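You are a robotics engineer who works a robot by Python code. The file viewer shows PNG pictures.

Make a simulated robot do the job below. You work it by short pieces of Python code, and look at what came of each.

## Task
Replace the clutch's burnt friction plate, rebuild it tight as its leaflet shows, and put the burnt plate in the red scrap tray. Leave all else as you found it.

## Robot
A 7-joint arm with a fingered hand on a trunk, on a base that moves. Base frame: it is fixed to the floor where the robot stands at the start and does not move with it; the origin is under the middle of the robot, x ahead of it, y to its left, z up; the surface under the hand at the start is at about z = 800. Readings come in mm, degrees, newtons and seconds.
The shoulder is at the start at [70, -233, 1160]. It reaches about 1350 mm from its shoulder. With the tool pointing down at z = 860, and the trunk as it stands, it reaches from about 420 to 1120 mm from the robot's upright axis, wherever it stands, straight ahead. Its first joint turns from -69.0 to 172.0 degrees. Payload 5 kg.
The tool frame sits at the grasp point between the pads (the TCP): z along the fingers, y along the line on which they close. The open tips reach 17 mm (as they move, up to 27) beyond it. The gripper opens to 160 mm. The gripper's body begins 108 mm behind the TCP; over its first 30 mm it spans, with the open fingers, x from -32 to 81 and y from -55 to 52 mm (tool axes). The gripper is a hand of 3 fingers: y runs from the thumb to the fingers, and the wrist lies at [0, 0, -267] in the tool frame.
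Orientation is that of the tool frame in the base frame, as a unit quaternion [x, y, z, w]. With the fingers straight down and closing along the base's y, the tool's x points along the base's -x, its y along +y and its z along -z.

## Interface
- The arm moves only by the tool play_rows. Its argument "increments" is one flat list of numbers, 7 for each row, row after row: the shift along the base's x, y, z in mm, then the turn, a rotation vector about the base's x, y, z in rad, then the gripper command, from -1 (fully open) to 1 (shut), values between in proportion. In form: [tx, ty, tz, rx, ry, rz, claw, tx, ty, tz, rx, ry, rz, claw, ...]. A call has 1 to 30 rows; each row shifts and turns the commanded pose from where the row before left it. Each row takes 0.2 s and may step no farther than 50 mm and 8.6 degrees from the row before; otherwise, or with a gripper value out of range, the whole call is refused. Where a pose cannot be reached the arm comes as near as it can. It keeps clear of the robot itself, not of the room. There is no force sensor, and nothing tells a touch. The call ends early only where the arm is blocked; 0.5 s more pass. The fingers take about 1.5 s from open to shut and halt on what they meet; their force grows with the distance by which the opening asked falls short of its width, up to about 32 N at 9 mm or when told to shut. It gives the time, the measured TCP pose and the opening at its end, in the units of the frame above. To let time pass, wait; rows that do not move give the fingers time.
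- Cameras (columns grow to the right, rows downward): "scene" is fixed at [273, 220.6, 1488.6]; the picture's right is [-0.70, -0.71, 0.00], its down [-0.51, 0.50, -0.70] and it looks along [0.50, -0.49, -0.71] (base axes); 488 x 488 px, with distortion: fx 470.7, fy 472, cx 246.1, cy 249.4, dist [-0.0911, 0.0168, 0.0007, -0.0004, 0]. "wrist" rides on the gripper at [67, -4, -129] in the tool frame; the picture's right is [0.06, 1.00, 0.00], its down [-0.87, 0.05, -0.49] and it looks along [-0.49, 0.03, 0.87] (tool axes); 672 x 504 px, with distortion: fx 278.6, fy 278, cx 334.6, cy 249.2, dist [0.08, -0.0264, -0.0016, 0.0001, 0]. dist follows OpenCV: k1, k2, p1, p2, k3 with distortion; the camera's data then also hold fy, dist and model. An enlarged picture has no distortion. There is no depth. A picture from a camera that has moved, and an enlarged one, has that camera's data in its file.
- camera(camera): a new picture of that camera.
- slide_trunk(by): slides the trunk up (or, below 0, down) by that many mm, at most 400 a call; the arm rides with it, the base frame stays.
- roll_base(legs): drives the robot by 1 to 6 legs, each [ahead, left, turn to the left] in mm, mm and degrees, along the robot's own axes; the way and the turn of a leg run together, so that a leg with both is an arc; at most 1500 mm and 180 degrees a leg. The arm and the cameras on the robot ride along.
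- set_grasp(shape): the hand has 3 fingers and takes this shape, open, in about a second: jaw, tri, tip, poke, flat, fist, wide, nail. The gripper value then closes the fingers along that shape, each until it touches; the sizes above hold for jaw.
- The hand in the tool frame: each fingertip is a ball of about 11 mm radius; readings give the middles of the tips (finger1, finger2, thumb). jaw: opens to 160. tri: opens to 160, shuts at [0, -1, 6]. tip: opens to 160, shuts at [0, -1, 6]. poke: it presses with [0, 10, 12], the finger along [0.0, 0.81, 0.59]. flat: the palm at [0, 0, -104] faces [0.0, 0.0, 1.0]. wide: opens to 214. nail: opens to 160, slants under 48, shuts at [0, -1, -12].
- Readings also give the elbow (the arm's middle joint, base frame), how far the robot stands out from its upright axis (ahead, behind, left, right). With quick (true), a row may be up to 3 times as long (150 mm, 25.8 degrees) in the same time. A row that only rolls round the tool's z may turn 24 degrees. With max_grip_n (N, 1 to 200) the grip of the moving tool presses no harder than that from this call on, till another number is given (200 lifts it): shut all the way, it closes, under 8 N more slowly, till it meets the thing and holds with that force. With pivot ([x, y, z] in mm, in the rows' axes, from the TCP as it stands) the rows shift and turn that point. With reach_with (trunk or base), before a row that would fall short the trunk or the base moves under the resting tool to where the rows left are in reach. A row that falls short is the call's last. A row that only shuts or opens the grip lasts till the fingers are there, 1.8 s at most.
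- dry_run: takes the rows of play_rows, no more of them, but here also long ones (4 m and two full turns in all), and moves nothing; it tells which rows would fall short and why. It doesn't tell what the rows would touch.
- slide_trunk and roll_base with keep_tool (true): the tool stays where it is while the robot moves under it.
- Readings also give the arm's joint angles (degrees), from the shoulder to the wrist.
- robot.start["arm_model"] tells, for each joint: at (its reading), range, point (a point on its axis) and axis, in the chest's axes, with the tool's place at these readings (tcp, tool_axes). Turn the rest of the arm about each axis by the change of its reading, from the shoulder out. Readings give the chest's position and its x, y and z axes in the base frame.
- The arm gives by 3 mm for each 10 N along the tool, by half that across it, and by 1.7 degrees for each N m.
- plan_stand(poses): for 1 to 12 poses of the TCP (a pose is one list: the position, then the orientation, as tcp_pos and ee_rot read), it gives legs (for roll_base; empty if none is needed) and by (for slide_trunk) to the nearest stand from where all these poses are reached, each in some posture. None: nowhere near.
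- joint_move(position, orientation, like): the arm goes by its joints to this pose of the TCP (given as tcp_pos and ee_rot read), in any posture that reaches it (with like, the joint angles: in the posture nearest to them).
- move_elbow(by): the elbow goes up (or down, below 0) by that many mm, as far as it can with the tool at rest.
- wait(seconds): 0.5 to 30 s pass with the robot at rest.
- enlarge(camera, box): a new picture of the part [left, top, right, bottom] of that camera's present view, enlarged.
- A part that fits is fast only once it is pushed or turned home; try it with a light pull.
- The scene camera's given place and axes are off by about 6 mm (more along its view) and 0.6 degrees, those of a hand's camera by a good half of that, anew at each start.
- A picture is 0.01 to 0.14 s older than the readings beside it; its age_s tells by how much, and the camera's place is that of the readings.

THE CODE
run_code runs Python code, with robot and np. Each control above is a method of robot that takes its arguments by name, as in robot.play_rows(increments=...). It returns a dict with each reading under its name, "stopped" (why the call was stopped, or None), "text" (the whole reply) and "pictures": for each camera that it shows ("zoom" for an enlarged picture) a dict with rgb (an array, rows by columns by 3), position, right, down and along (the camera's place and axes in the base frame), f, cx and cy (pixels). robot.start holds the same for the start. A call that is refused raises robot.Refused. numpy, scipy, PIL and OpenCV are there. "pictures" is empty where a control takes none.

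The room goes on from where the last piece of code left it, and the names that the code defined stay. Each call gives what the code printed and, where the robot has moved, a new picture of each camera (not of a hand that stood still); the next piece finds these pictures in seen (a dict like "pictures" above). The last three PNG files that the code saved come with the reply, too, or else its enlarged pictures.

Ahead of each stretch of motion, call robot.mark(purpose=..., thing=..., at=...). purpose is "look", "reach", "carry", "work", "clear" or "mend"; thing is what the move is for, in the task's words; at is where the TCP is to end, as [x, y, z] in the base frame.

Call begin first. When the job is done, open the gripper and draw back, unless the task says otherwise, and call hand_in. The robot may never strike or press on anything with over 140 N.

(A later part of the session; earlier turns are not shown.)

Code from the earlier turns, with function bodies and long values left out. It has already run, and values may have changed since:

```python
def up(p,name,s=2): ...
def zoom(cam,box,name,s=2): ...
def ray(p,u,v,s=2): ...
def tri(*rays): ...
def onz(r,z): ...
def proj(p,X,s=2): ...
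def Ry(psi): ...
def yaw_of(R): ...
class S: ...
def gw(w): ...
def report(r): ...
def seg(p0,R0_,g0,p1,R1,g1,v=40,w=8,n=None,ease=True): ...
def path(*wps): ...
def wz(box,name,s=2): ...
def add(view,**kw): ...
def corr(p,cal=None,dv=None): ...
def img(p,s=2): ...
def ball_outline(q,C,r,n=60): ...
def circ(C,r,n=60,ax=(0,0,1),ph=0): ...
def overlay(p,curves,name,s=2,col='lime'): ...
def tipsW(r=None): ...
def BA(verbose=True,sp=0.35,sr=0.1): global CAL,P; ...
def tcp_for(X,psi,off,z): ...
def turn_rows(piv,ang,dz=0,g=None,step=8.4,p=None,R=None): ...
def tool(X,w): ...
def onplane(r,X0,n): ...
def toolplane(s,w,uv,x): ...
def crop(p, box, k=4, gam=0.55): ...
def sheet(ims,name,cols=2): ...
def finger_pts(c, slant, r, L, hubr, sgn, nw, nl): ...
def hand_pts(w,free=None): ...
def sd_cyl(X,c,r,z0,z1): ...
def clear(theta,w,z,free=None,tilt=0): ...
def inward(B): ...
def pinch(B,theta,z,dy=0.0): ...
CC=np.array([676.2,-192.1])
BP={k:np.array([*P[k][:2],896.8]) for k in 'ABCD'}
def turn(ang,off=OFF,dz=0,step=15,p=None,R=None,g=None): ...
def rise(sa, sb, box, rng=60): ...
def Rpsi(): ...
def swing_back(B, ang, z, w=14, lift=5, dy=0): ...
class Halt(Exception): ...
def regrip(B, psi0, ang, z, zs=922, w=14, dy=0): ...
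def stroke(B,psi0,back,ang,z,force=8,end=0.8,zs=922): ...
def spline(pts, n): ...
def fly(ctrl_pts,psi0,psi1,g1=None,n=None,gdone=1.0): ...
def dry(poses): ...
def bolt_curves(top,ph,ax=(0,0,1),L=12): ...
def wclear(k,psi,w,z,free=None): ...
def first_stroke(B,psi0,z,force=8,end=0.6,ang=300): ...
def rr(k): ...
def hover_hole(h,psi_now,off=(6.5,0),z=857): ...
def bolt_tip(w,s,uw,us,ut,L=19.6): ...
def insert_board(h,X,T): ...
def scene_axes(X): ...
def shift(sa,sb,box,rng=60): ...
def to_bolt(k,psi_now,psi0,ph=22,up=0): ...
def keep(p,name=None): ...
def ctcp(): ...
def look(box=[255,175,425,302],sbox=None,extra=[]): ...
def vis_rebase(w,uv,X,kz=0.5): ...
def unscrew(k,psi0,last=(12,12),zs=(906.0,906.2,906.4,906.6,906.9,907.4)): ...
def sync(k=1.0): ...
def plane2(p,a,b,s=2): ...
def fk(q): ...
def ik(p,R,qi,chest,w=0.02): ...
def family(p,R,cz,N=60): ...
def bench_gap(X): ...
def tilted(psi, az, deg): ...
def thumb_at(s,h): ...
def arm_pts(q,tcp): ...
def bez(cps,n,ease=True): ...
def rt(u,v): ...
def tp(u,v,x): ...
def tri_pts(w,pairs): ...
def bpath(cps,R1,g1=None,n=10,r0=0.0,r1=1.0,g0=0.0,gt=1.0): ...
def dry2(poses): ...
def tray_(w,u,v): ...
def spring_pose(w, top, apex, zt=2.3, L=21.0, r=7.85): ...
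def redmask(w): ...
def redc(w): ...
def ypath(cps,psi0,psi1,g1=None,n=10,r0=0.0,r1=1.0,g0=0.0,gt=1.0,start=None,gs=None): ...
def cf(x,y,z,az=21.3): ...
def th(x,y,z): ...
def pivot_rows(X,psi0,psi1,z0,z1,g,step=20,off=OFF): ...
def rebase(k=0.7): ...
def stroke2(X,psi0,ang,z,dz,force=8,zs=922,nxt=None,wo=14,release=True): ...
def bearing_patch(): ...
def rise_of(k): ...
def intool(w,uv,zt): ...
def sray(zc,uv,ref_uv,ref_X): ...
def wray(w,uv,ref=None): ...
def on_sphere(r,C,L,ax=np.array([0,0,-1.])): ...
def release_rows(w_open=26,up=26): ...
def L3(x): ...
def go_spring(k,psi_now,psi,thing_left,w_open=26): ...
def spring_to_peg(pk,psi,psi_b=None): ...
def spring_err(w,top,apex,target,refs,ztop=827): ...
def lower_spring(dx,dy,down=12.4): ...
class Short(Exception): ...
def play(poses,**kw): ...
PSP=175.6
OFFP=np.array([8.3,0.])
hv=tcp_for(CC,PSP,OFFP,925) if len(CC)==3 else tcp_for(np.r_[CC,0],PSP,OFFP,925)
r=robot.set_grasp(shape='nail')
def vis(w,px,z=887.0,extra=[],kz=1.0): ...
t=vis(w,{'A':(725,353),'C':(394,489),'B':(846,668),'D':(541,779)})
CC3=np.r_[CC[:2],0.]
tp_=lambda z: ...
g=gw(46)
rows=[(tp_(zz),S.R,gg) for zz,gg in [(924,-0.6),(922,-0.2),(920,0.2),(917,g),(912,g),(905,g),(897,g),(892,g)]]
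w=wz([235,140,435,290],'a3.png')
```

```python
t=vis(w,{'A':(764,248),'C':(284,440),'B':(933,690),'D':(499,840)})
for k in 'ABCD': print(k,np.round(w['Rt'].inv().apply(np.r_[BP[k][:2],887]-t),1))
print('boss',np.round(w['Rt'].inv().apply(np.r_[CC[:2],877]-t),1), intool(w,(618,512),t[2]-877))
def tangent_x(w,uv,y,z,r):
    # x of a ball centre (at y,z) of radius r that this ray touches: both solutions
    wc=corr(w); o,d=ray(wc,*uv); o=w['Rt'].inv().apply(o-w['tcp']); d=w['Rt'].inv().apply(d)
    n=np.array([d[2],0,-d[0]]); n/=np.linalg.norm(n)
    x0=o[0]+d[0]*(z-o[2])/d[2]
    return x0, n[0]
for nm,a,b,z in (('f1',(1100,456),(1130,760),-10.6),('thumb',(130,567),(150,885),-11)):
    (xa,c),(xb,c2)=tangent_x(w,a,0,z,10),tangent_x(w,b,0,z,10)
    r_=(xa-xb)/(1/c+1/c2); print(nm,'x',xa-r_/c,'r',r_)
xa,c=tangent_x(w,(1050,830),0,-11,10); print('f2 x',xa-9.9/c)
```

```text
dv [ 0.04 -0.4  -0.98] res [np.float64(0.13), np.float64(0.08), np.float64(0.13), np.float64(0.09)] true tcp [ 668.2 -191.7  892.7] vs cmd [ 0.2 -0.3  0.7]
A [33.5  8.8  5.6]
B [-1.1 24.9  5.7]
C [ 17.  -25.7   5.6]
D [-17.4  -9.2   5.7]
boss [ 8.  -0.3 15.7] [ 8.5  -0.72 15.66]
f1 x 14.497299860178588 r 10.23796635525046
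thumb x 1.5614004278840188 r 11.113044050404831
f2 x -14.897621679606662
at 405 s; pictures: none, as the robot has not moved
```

```python
S.p=0.6*t+0.4*S.p
OFFP=np.array([8.4,0.])
rows=[(tp_(zz),S.R,g) for zz in (886,877,870,867)]+[(tp_(867),S.R,g)]
play(rows)
w=wz([235,140,435,290],'a2.png'); print(ctcp(),S.p)
```

```text
t 406.2 tcp [667.5, -191.3, 866.6] err [-0.32  0.16 -0.4 ] rot err [-0.11  0.12 -0.07] w 47.0 stop None
   tips [[15.2, 32.3, -12.2], [-15.2, 33.4, -10.6], [0.7, -34.2, -12.9]] j [120.2, 37.6, -122.1, 119.3, -67.9, 14.3, -97.6]
cam tcp [ 668.43 -190.98  866.44] err [ 0.61  0.47 -0.56]
[ 668.43 -190.98  866.44] [ 667.82 -191.46  867.  ]
at 406 s; pictures: scene, wrist, a2.png
```

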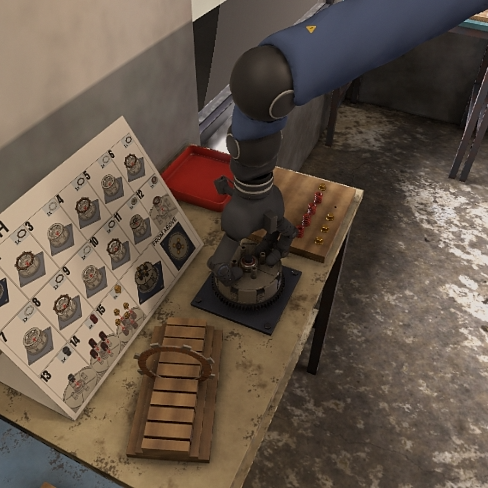

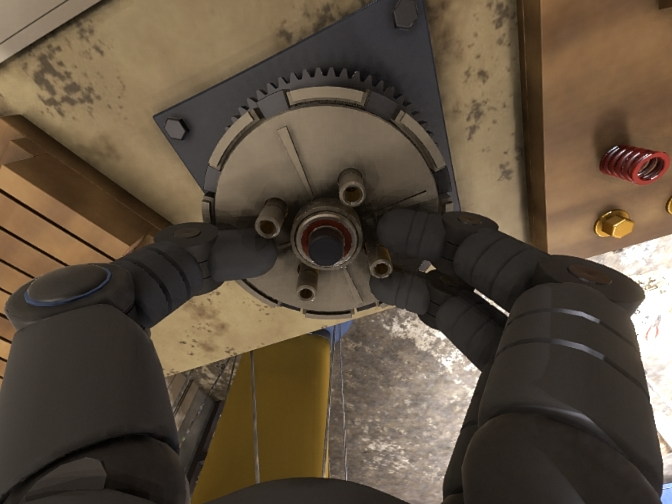

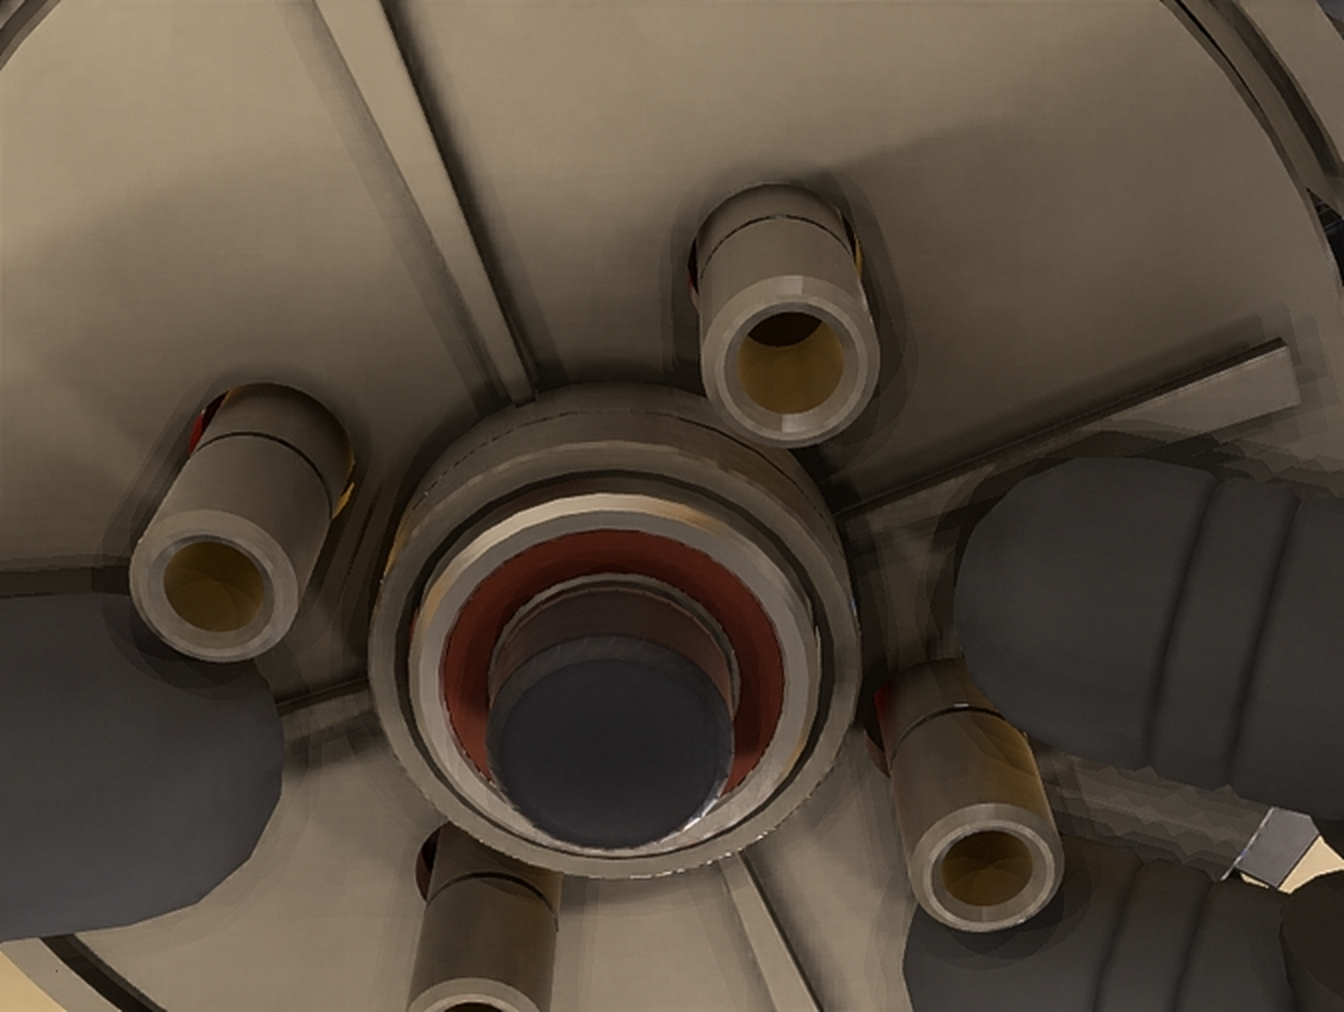

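```python
t=vis(w,{'A':(791,362),'C':(213,587),'B':(986,869)})
pB=w['Rt'].inv().apply(np.r_[BP['B'][:2],887]-t); pC=w['Rt'].inv().apply(np.r_[BP['C'][:2],887]-t); bs=w['Rt'].inv().apply(np.r_[CC[:2],877]-t)
print(pB,pC,bs)
if -1.8<pB[0]<-0.3 and pC[0]>16.3:
    play([(S.p,S.R,gw(22)),(S.p,S.R,gw(22))],max_grip_n=22)
    w=wz([235,140,435,290],'a2.png'); print(ctcp(),S.p)
```

```text
dv [-0.86 -0.33 -0.29] res [np.float64(0.08), np.float64(0.04), np.float64(0.06)] true tcp [ 667.6 -191.3  866.1] vs cmd [-0.2  0.1 -0.9]
[ -0.51  25.37 -20.78] [ 17.5  -25.25 -20.98] [  8.62   0.13 -10.88]
t 407.7 tcp [667.4, -191.0, 867.0] err [-0.42  0.46  0.  ] rot err [ 0.    0.11 -0.07] w 21.5 stop None
   tips [[15.2, 23.8, -10.2], [-15.6, 16.0, -12.8], [0.4, -24.0, -14.1]] j [120.2, 37.7, -122.1, 119.3, -67.8, 14.3, -97.6]
cam tcp [ 668.13 -191.95  866.94] err [ 0.31 -0.49 -0.06]
[ 668.13 -191.95  866.94] [ 667.82 -191.46  867.  ]
at 408 s; pictures: scene, wrist, a2.png
```

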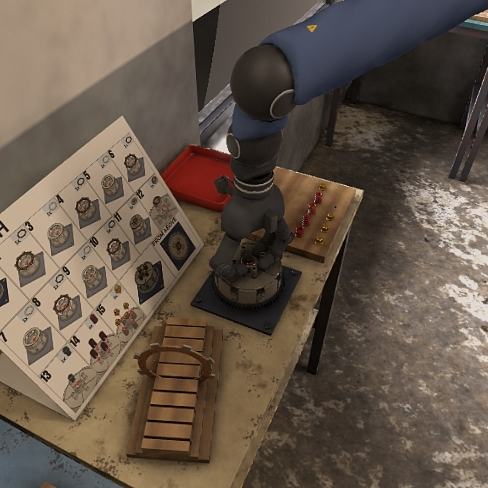

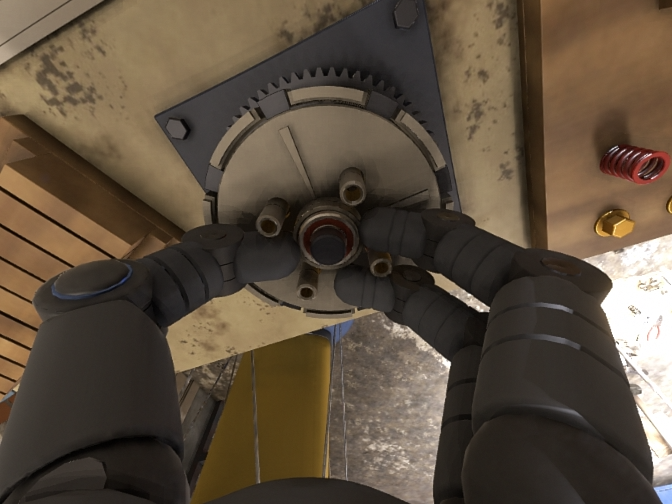

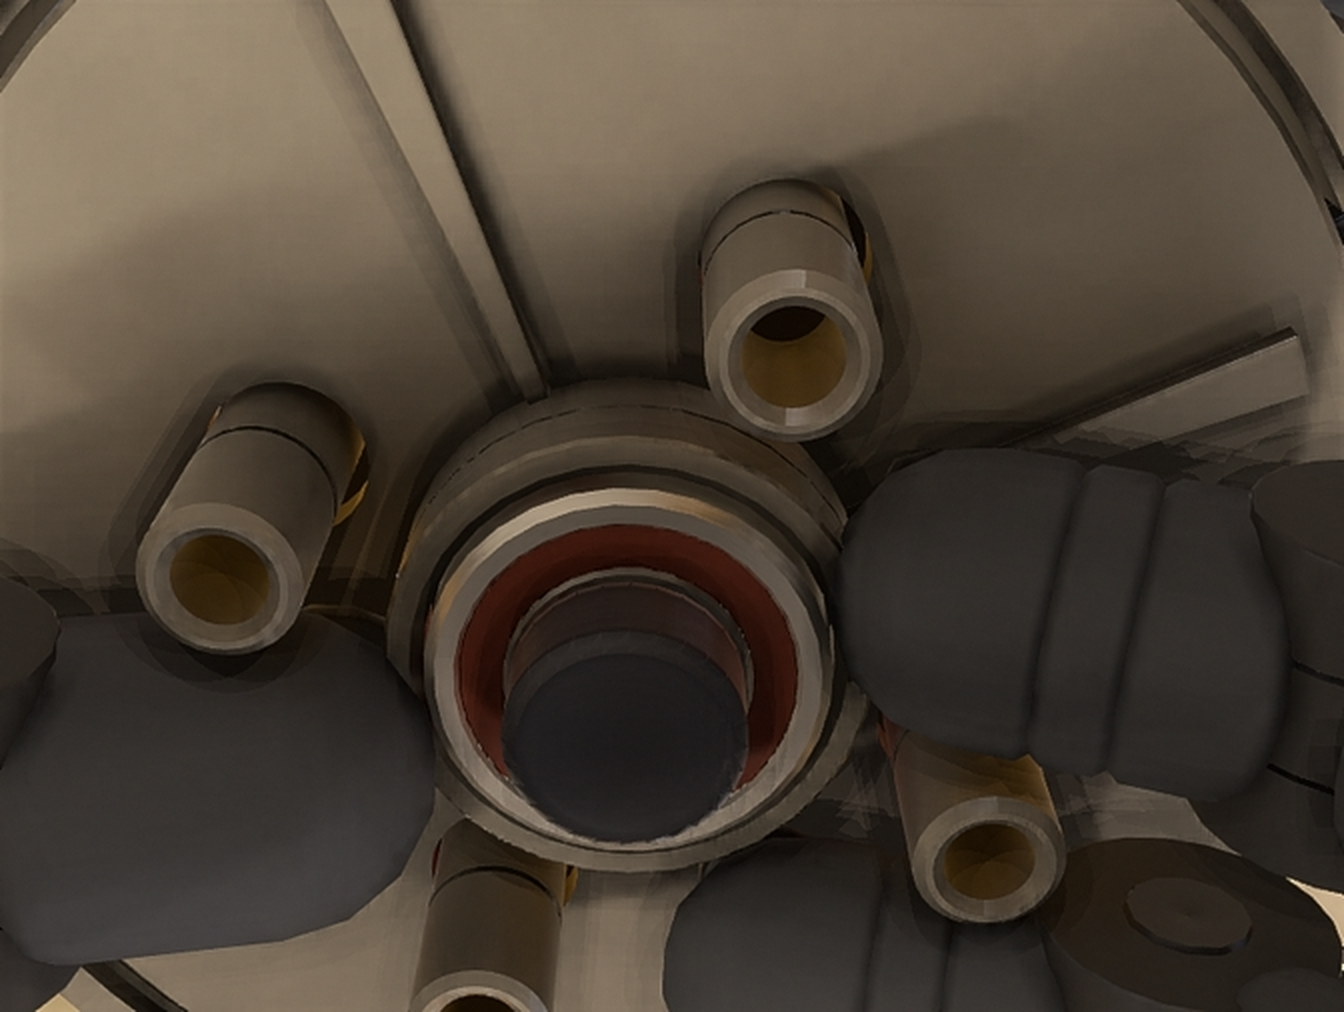

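```python
BLK=np.array([802.0,-364.0,828.7])
print(P['blk1'],P['blk2'],P['blk3'])
robot.mark(purpose='carry',thing='pressure plate',at=L3(tcp_for(BLK,PSP,OFFP,834)))
p0=S.p.copy(); d=S.R.apply([0,-0.3,0])
play([(p0+d+[0,0,dz],S.R,S.g) for dz in (1.5,4,7,10)])
w=wz([235,140,435,290],'a2.png'); print(ctcp(),S.p)
z2=zoom('scene',[200,215,300,315],'sc2.png')
```

```text
[ 763.5  -347.01  828.71] [ 819.2  -325.78  828.38] [ 784.9  -402.44  829.05]
t 408.9 tcp [665.6, -192.2, 875.2] err [-2.25 -1.04 -1.8 ] rot err [ 0.    0.11 -0.07] w 23.2 stop None
   tips [[14.5, 21.8, -11.2], [-14.8, 18.9, -12.2], [0.0, -26.1, -13.0]] j [120.9, 37.8, -121.7, 119.4, -68.4, 15.1, -97.6]
cam tcp [ 666.33 -191.14  876.09] err [-1.52  0.02 -0.91]
[ 666.33 -191.14  876.09] [ 667.85 -191.16  877.  ]
at 409 s; pictures: scene, wrist, a2.png, sc2.png
```

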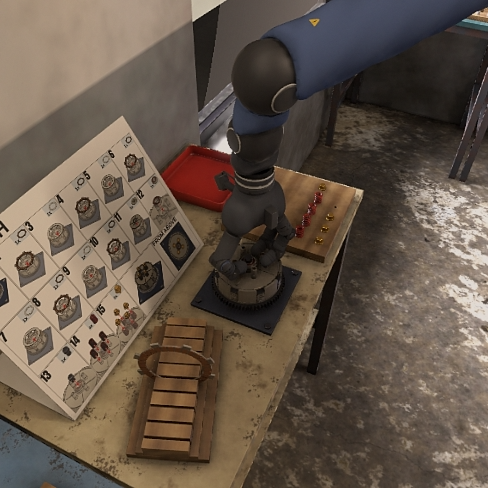

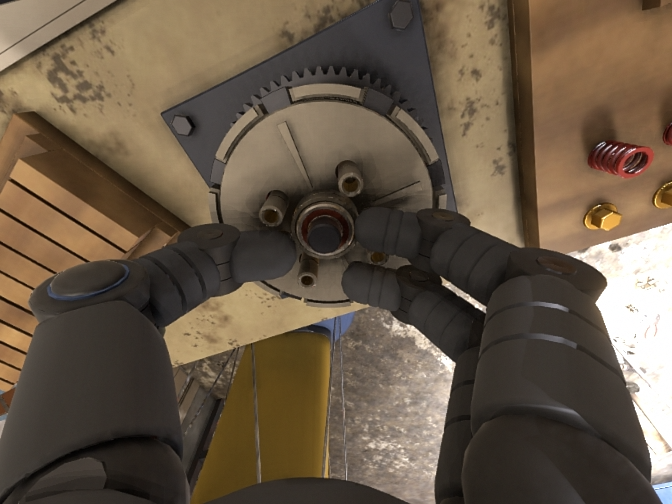

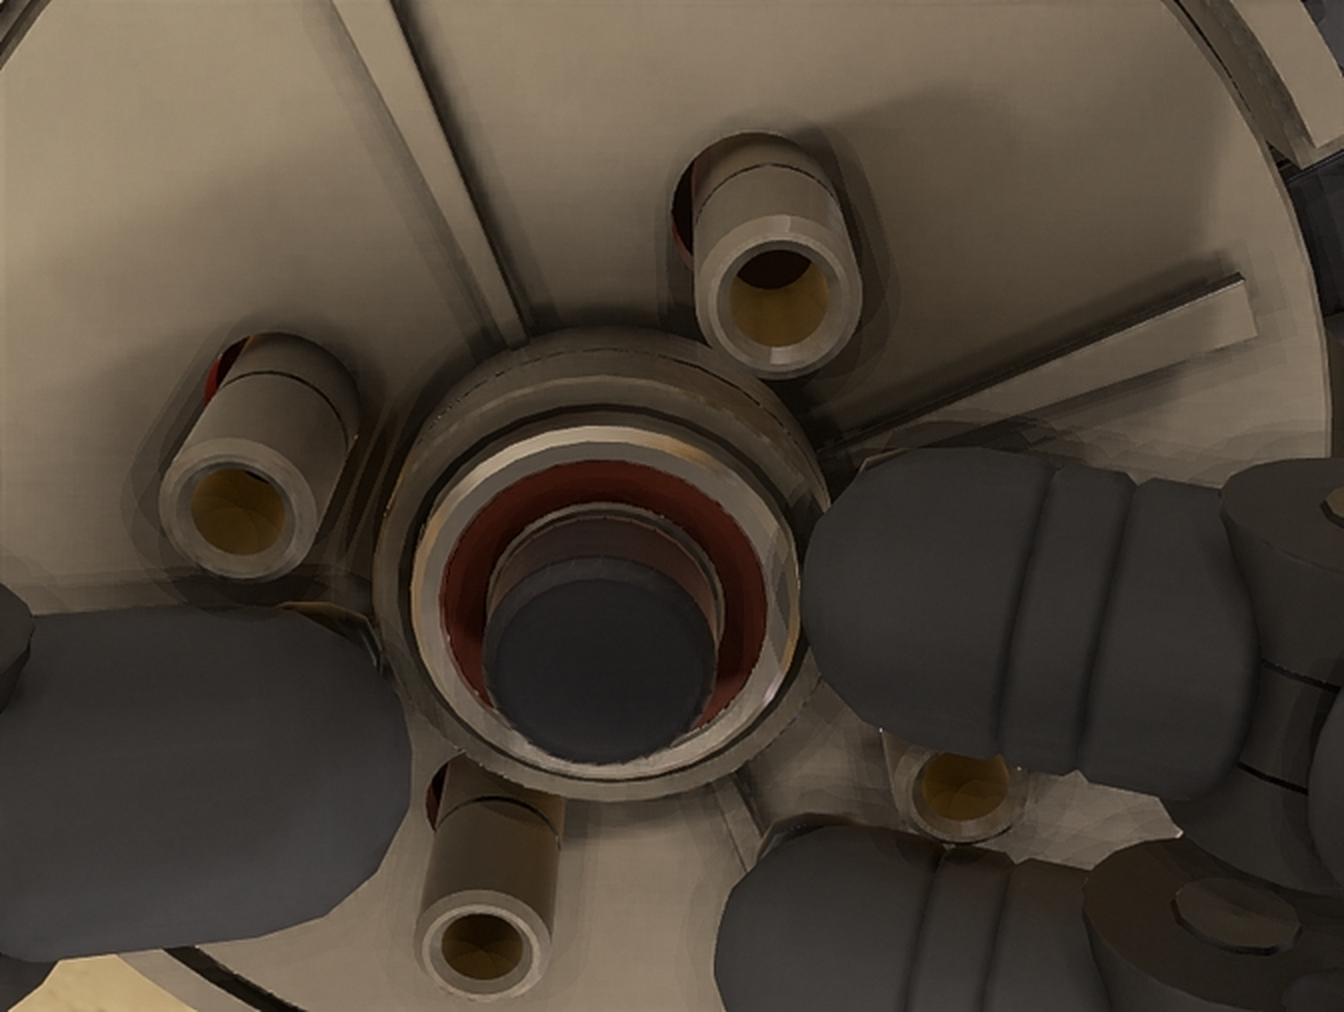

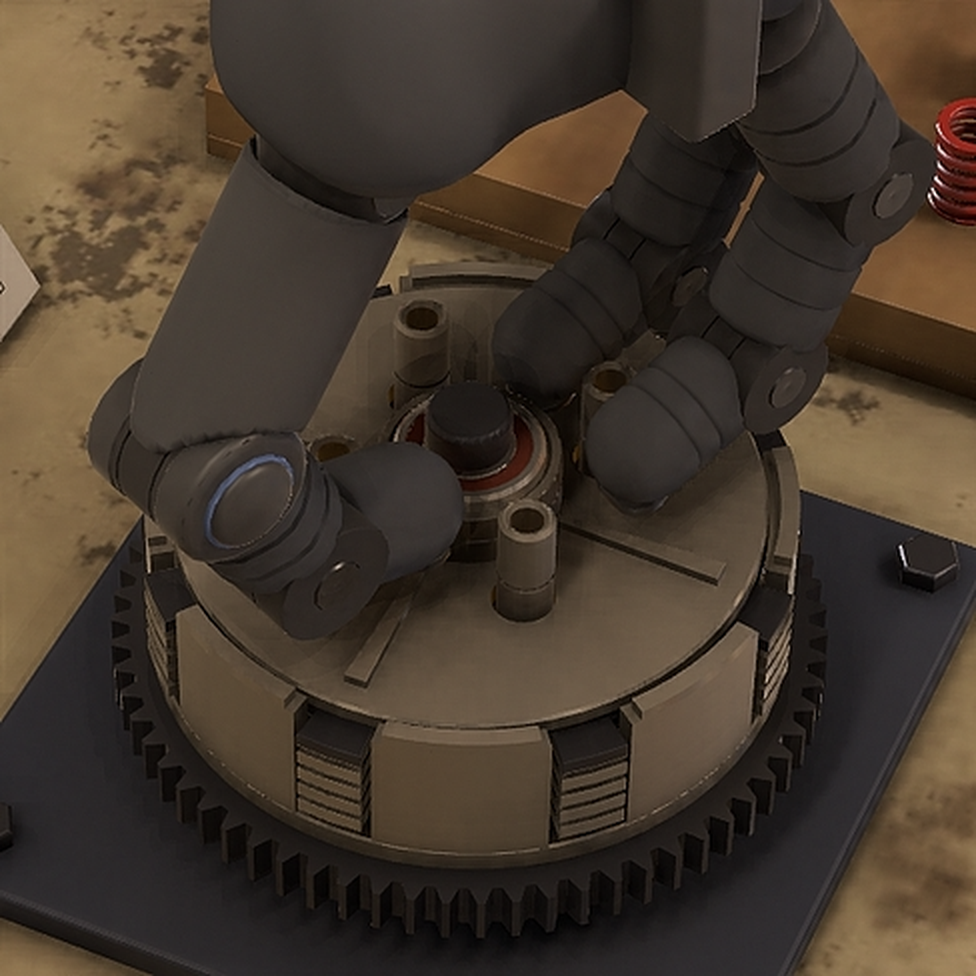

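```python
robot.mark(purpose='mend',thing='pressure plate',at=L3(tp_(866.3)))
t=vis(w,{'A':(778,298),'C':(238,512),'B':(965,786),'D':(482,946)})
g=gw(42)
play([(S.p,S.R,g),(tp_(873)+[0.2,0,0],S.R,g),(tp_(868.5)+[0.2,0,0],S.R,g),(tp_(866.6)+[0.2,0,0],S.R,g)])
w=wz([235,140,435,290],'a2.png'); print(ctcp(),S.p)
```

```text
dv [ 0.32 -0.4  -0.52] res [np.float64(0.09), np.float64(0.12), np.float64(0.16), np.float64(0.15)] true tcp [ 666.7 -191.5  875.6] vs cmd [-1.2 -0.4 -1.4]
t 411.1 tcp [665.5, -191.6, 866.0] err [-2.52 -0.14 -0.6 ] rot err [-0.11  0.12 -0.07] w 41.6 stop None
   tips [[15.2, 32.3, -11.7], [-14.7, 32.3, -11.8], [0.0, -33.3, -13.0]] j [120.0, 37.7, -121.9, 119.3, -68.1, 14.2, -97.6]
cam tcp [ 667.87 -190.33  865.88] err [-0.15  1.12 -0.72]
[ 667.87 -190.33  865.88] [ 668.02 -191.46  866.6 ]
at 411 s; pictures: scene, wrist, a2.png
```

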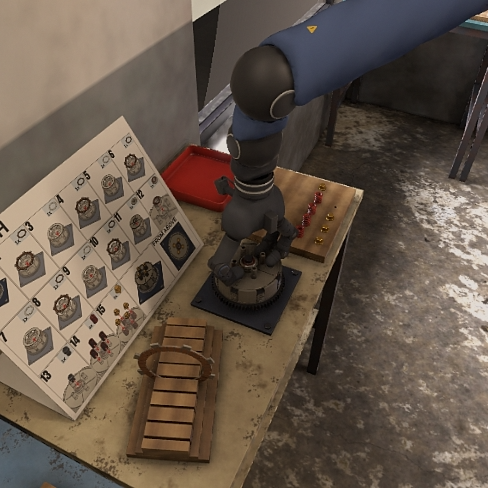

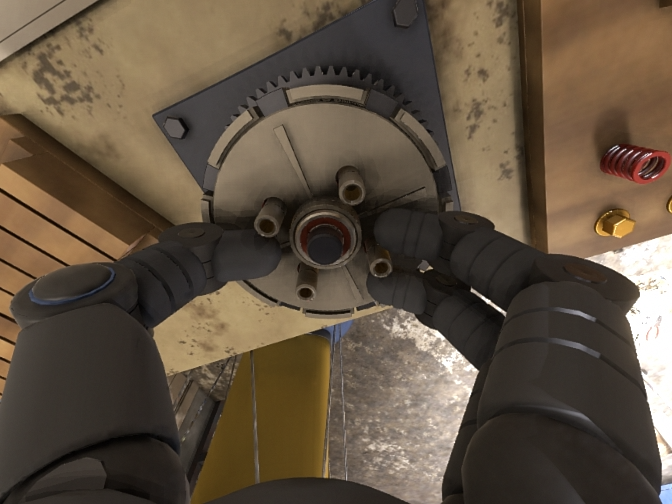

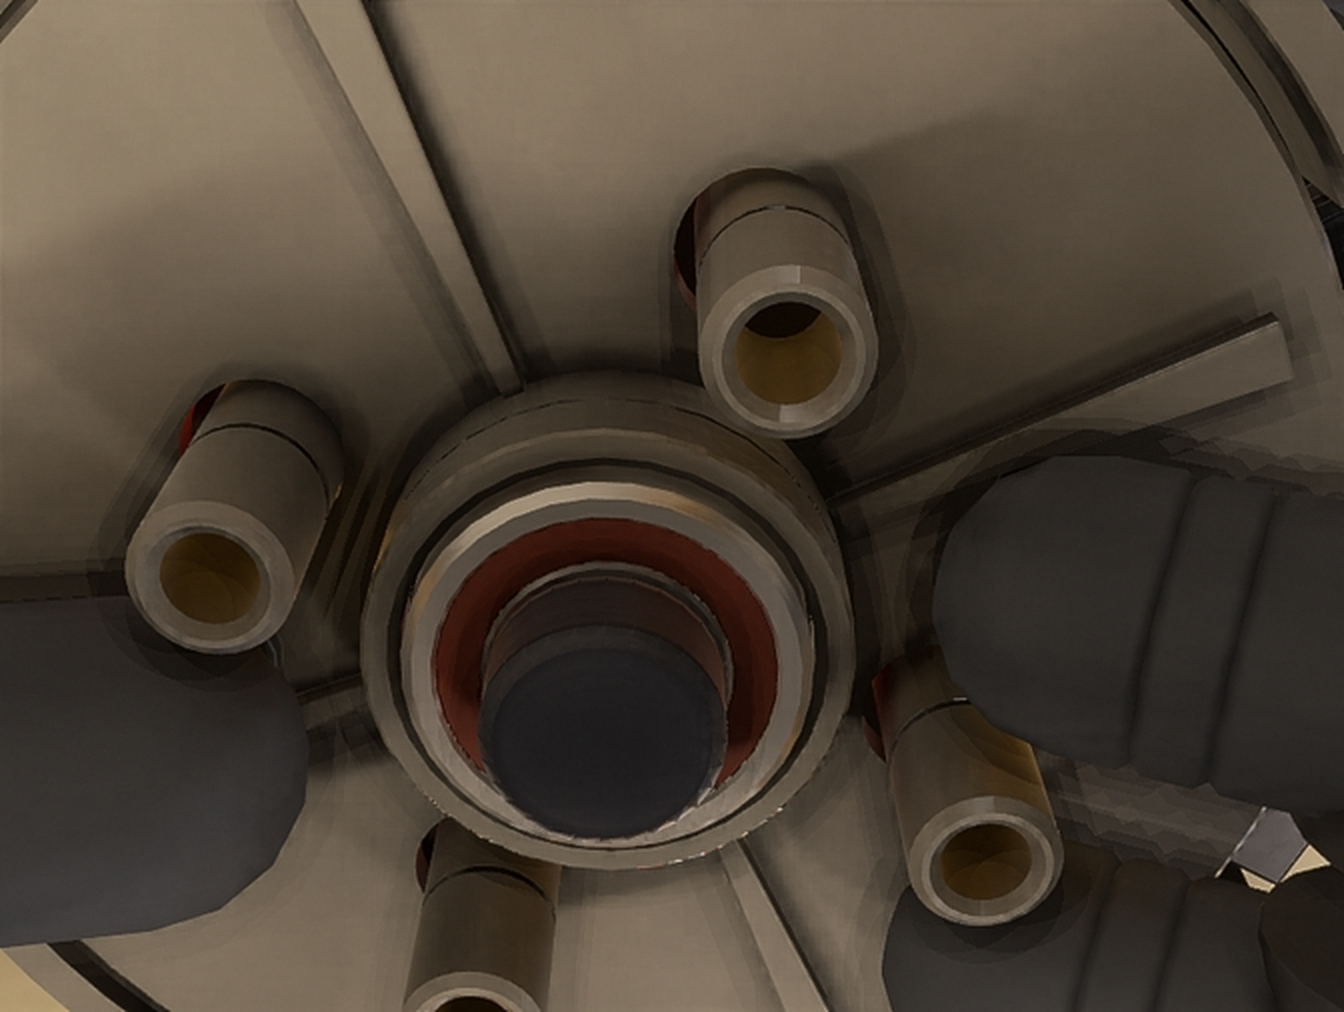

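```python
t=vis(w,{'A':(788,352),'C':(210,577),'B':(987,862)})
pB=w['Rt'].inv().apply(np.r_[BP['B'][:2],887]-t); pC=w['Rt'].inv().apply(np.r_[BP['C'][:2],887]-t); bs=w['Rt'].inv().apply(np.r_[CC[:2],877]-t)
print(pB,pC,bs)
d=S.R.apply([bs[0]-8.1,0,0]); p1_=S.p+d
play([(p1_,S.R,g),(p1_,S.R,1.0),(p1_,S.R,1.0)],max_grip_n=25)
w=wz([235,140,435,290],'a2.png'); print(ctcp(),S.p)
```

```text
dv [-0.98 -1.03  0.14] res [np.float64(0.17), np.float64(0.1), np.float64(0.13)] true tcp [ 666.9 -191.4  866. ] vs cmd [-1.1  0.1 -0.6]
[  0.17  25.24 -20.95] [ 18.16 -25.39 -21.09] [  9.3    0.01 -11.02]
t 412.4 tcp [666.8, -192.3, 865.6] err [-2.42 -0.75 -1.  ] rot err [ 0.    0.11 -0.19] w 28.0 stop None
   tips [[15.7, 24.7, -11.0], [-15.2, 20.2, -11.3], [-0.2, -30.9, -13.3]] j [120.0, 37.7, -121.9, 119.1, -68.1, 14.2, -97.7]
cam tcp [ 668.87 -192.65  866.42] err [-0.35 -1.1  -0.18]
[ 668.87 -192.65  866.42] [ 669.22 -191.55  866.6 ]
at 413 s; pictures: scene, wrist, a2.png
```

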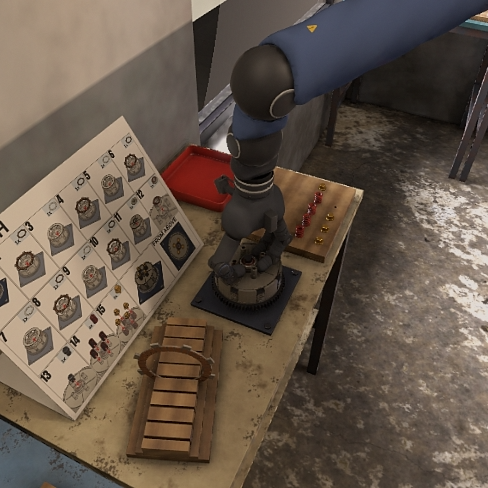

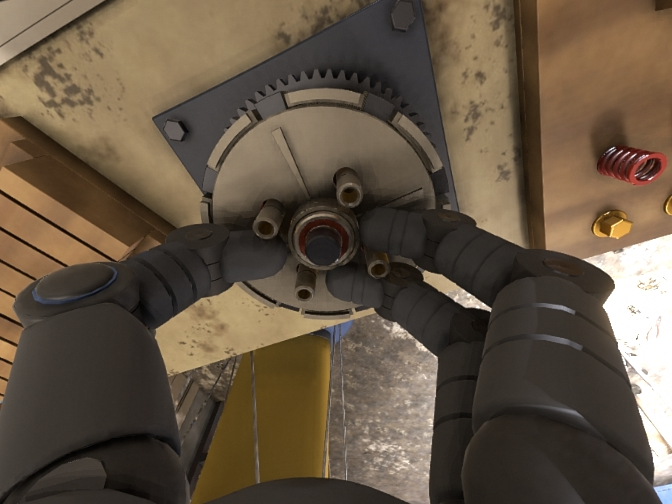

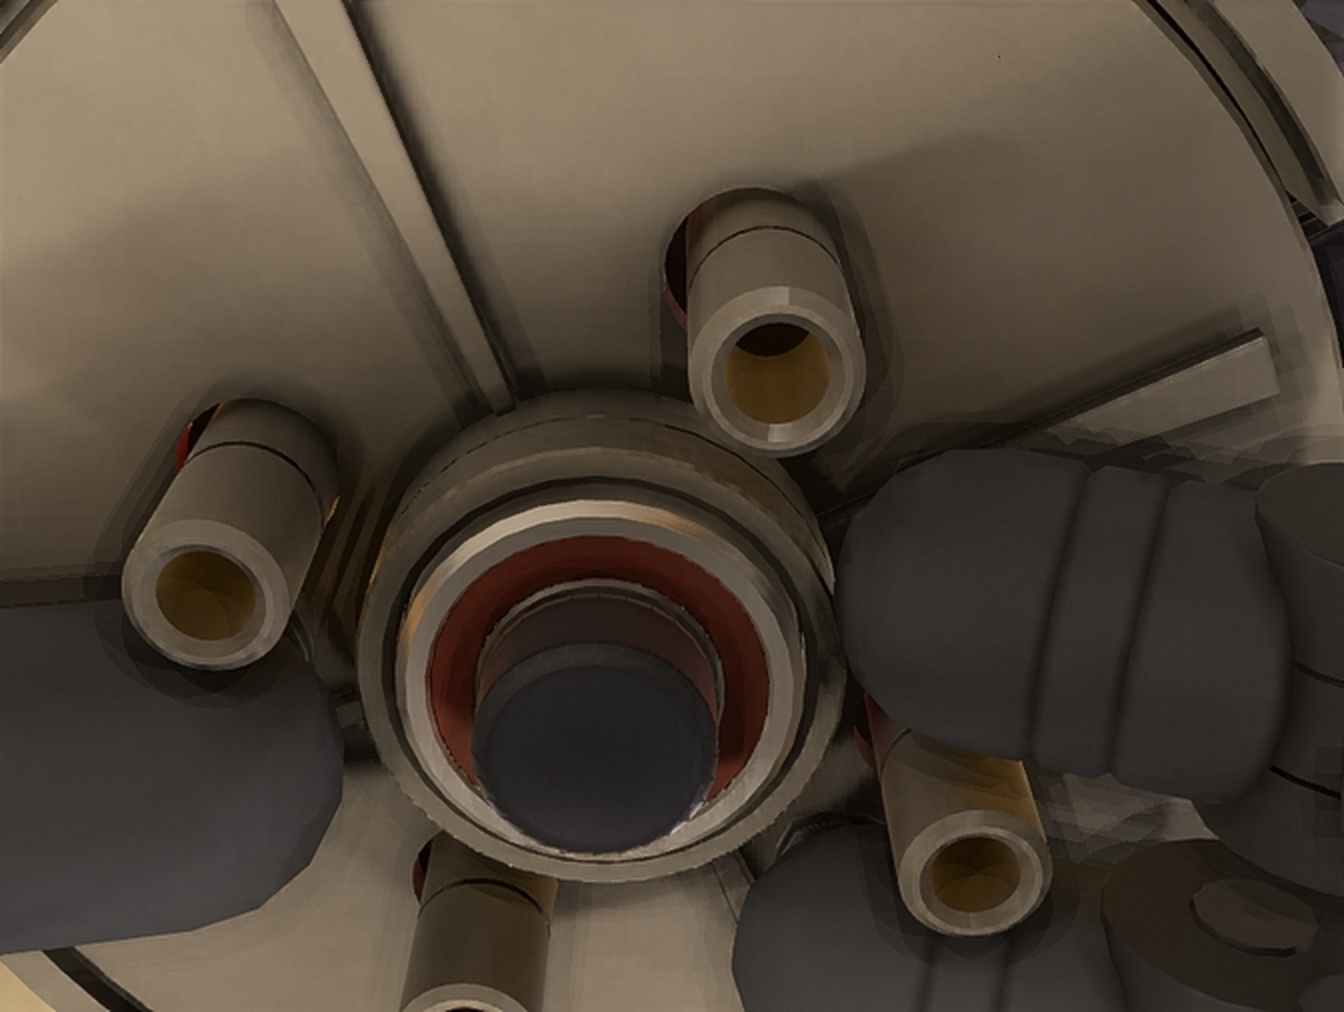

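```python
w=wz([235,160,435,310],'a2.png'); print(ctcp(),S.p)
r=robot.wait(seconds=0.5); print(r['width'],r['fingertips'],r['tcp_pos'])
w=wz([235,160,435,310],'a3.png')
```

```text
cam tcp [ 668.87 -192.61  866.12] err [-0.35 -1.06 -0.48]
[ 668.87 -192.61  866.12] [ 669.22 -191.55  866.6 ]
14.3 [[14.7, 23.2, -10.8], [-14.6, 3.9, -15.8], [0.2, -24.0, -12.6]] [667.4, -191.4, 867.4]
at 414 s; pictures: scene, wrist, a2.png, a3.png
```

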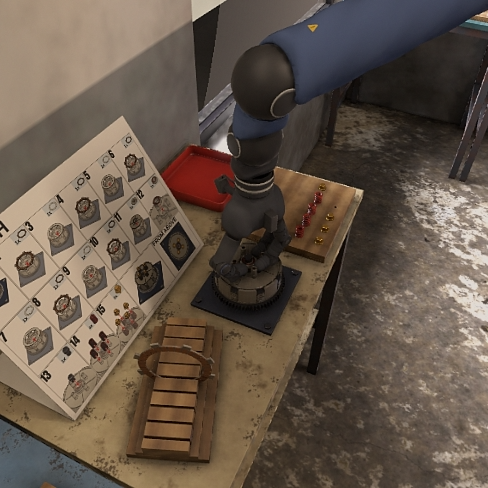

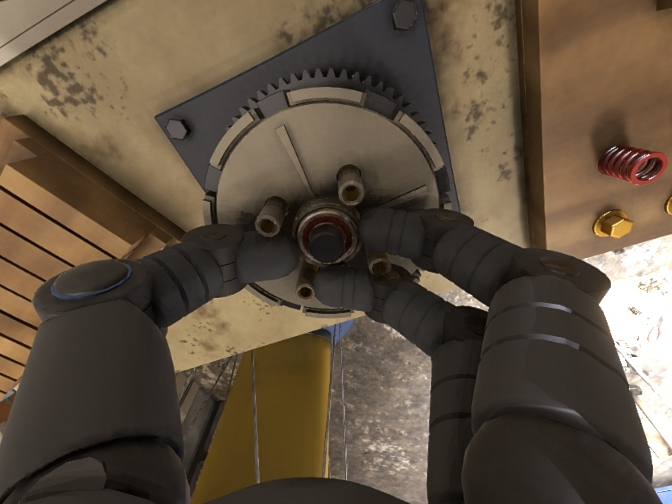

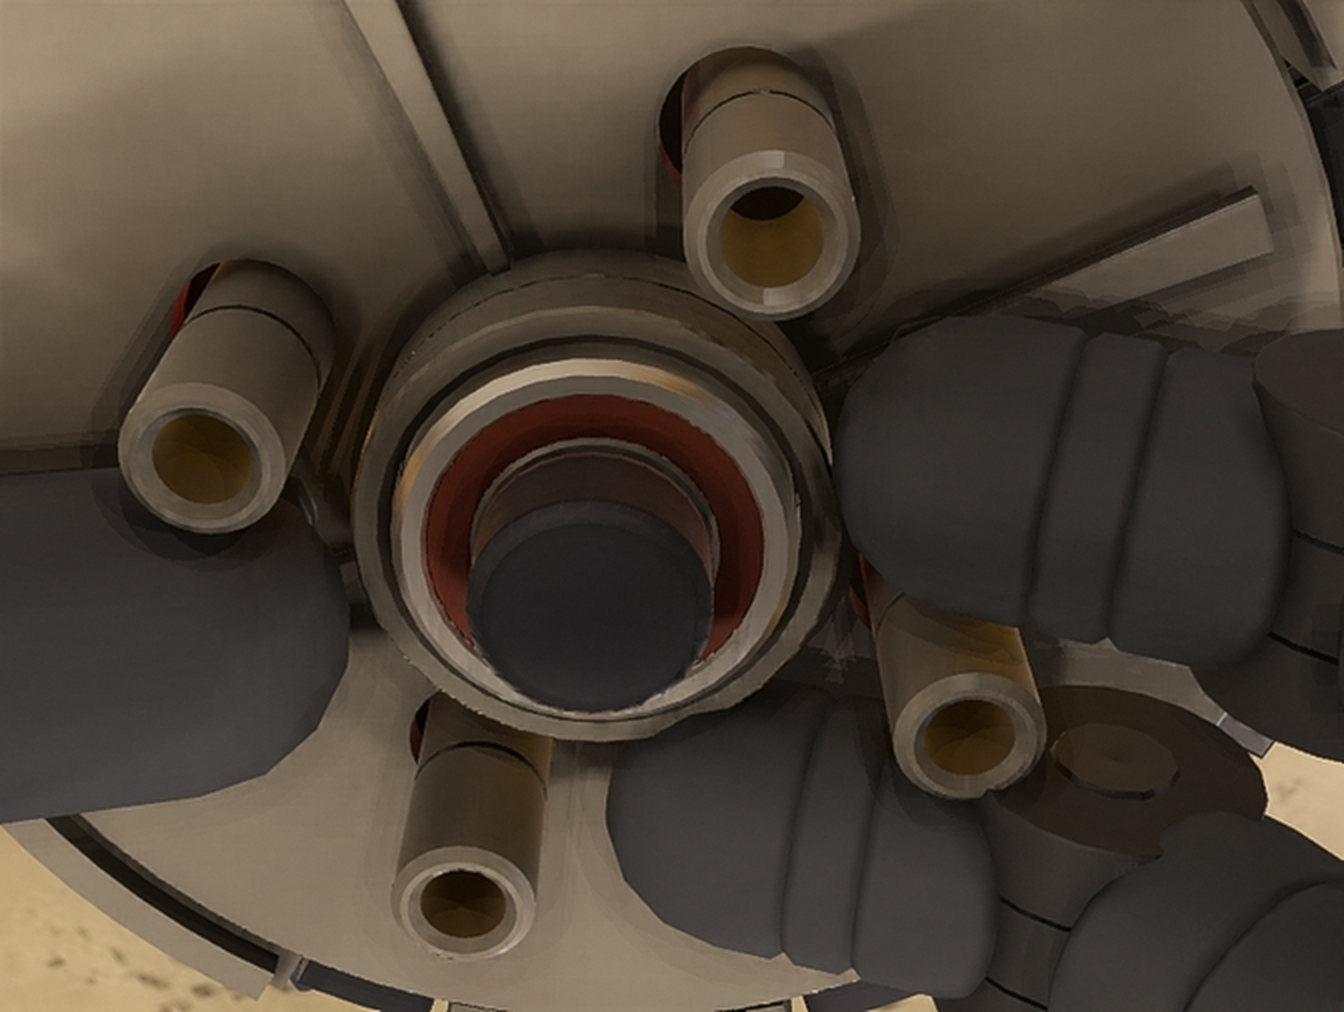

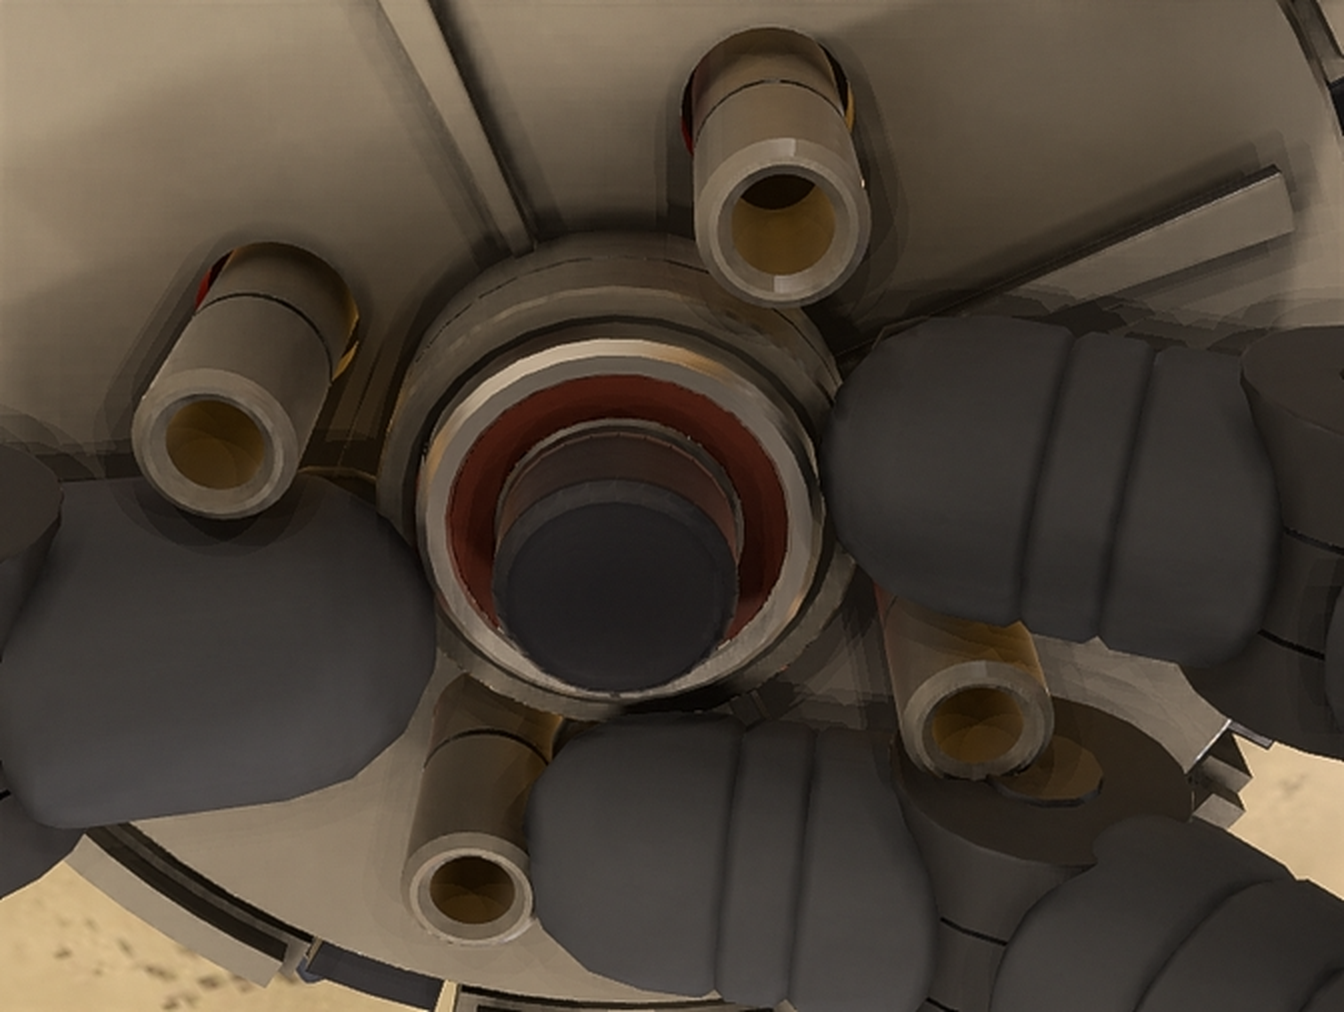

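```python
t=vis(w,{'A':(784,223),'C':(215,442),'B':(976,725),'D':(471,890)})
robot.mark(purpose='carry',thing='pressure plate',at=L3(tcp_for(BLK,PSP,OFFP,834)))
p0=S.p.copy(); d=(t-S.p)*np.array([0.6,0.6,0])
play([(p0+d+[0,0,dz],S.R,1.0) for dz in (1,2.5,4.5,6.5,8)])
w=wz([235,160,435,310],'a2.png'); print(ctcp(),S.p)
z2=zoom('scene',[200,215,300,315],'sc2.png')
```

```text
dv [-0.58 -0.9  -0.62] res [np.float64(0.1), np.float64(0.16), np.float64(0.03), np.float64(0.16)] true tcp [ 667.7 -191.6  867.5] vs cmd [-1.6 -0.   0.9]
t 415.1 tcp [666.0, -191.8, 874.9] err [-2.28 -0.23  0.3 ] rot err [ 0.01  0.23 -0.19] w 11.3 stop None
   tips [[14.7, 23.2, -10.8], [-14.9, 3.8, -11.2], [0.8, -23.1, -12.5]] j [120.5, 37.9, -121.5, 119.3, -68.5, 14.9, -97.7]
cam tcp [ 666.75 -191.49  873.54] err [-1.53  0.08 -1.06]
[ 666.75 -191.49  873.54] [ 668.28 -191.57  874.6 ]
at 415 s; pictures: scene, wrist, a2.png, sc2.png
```

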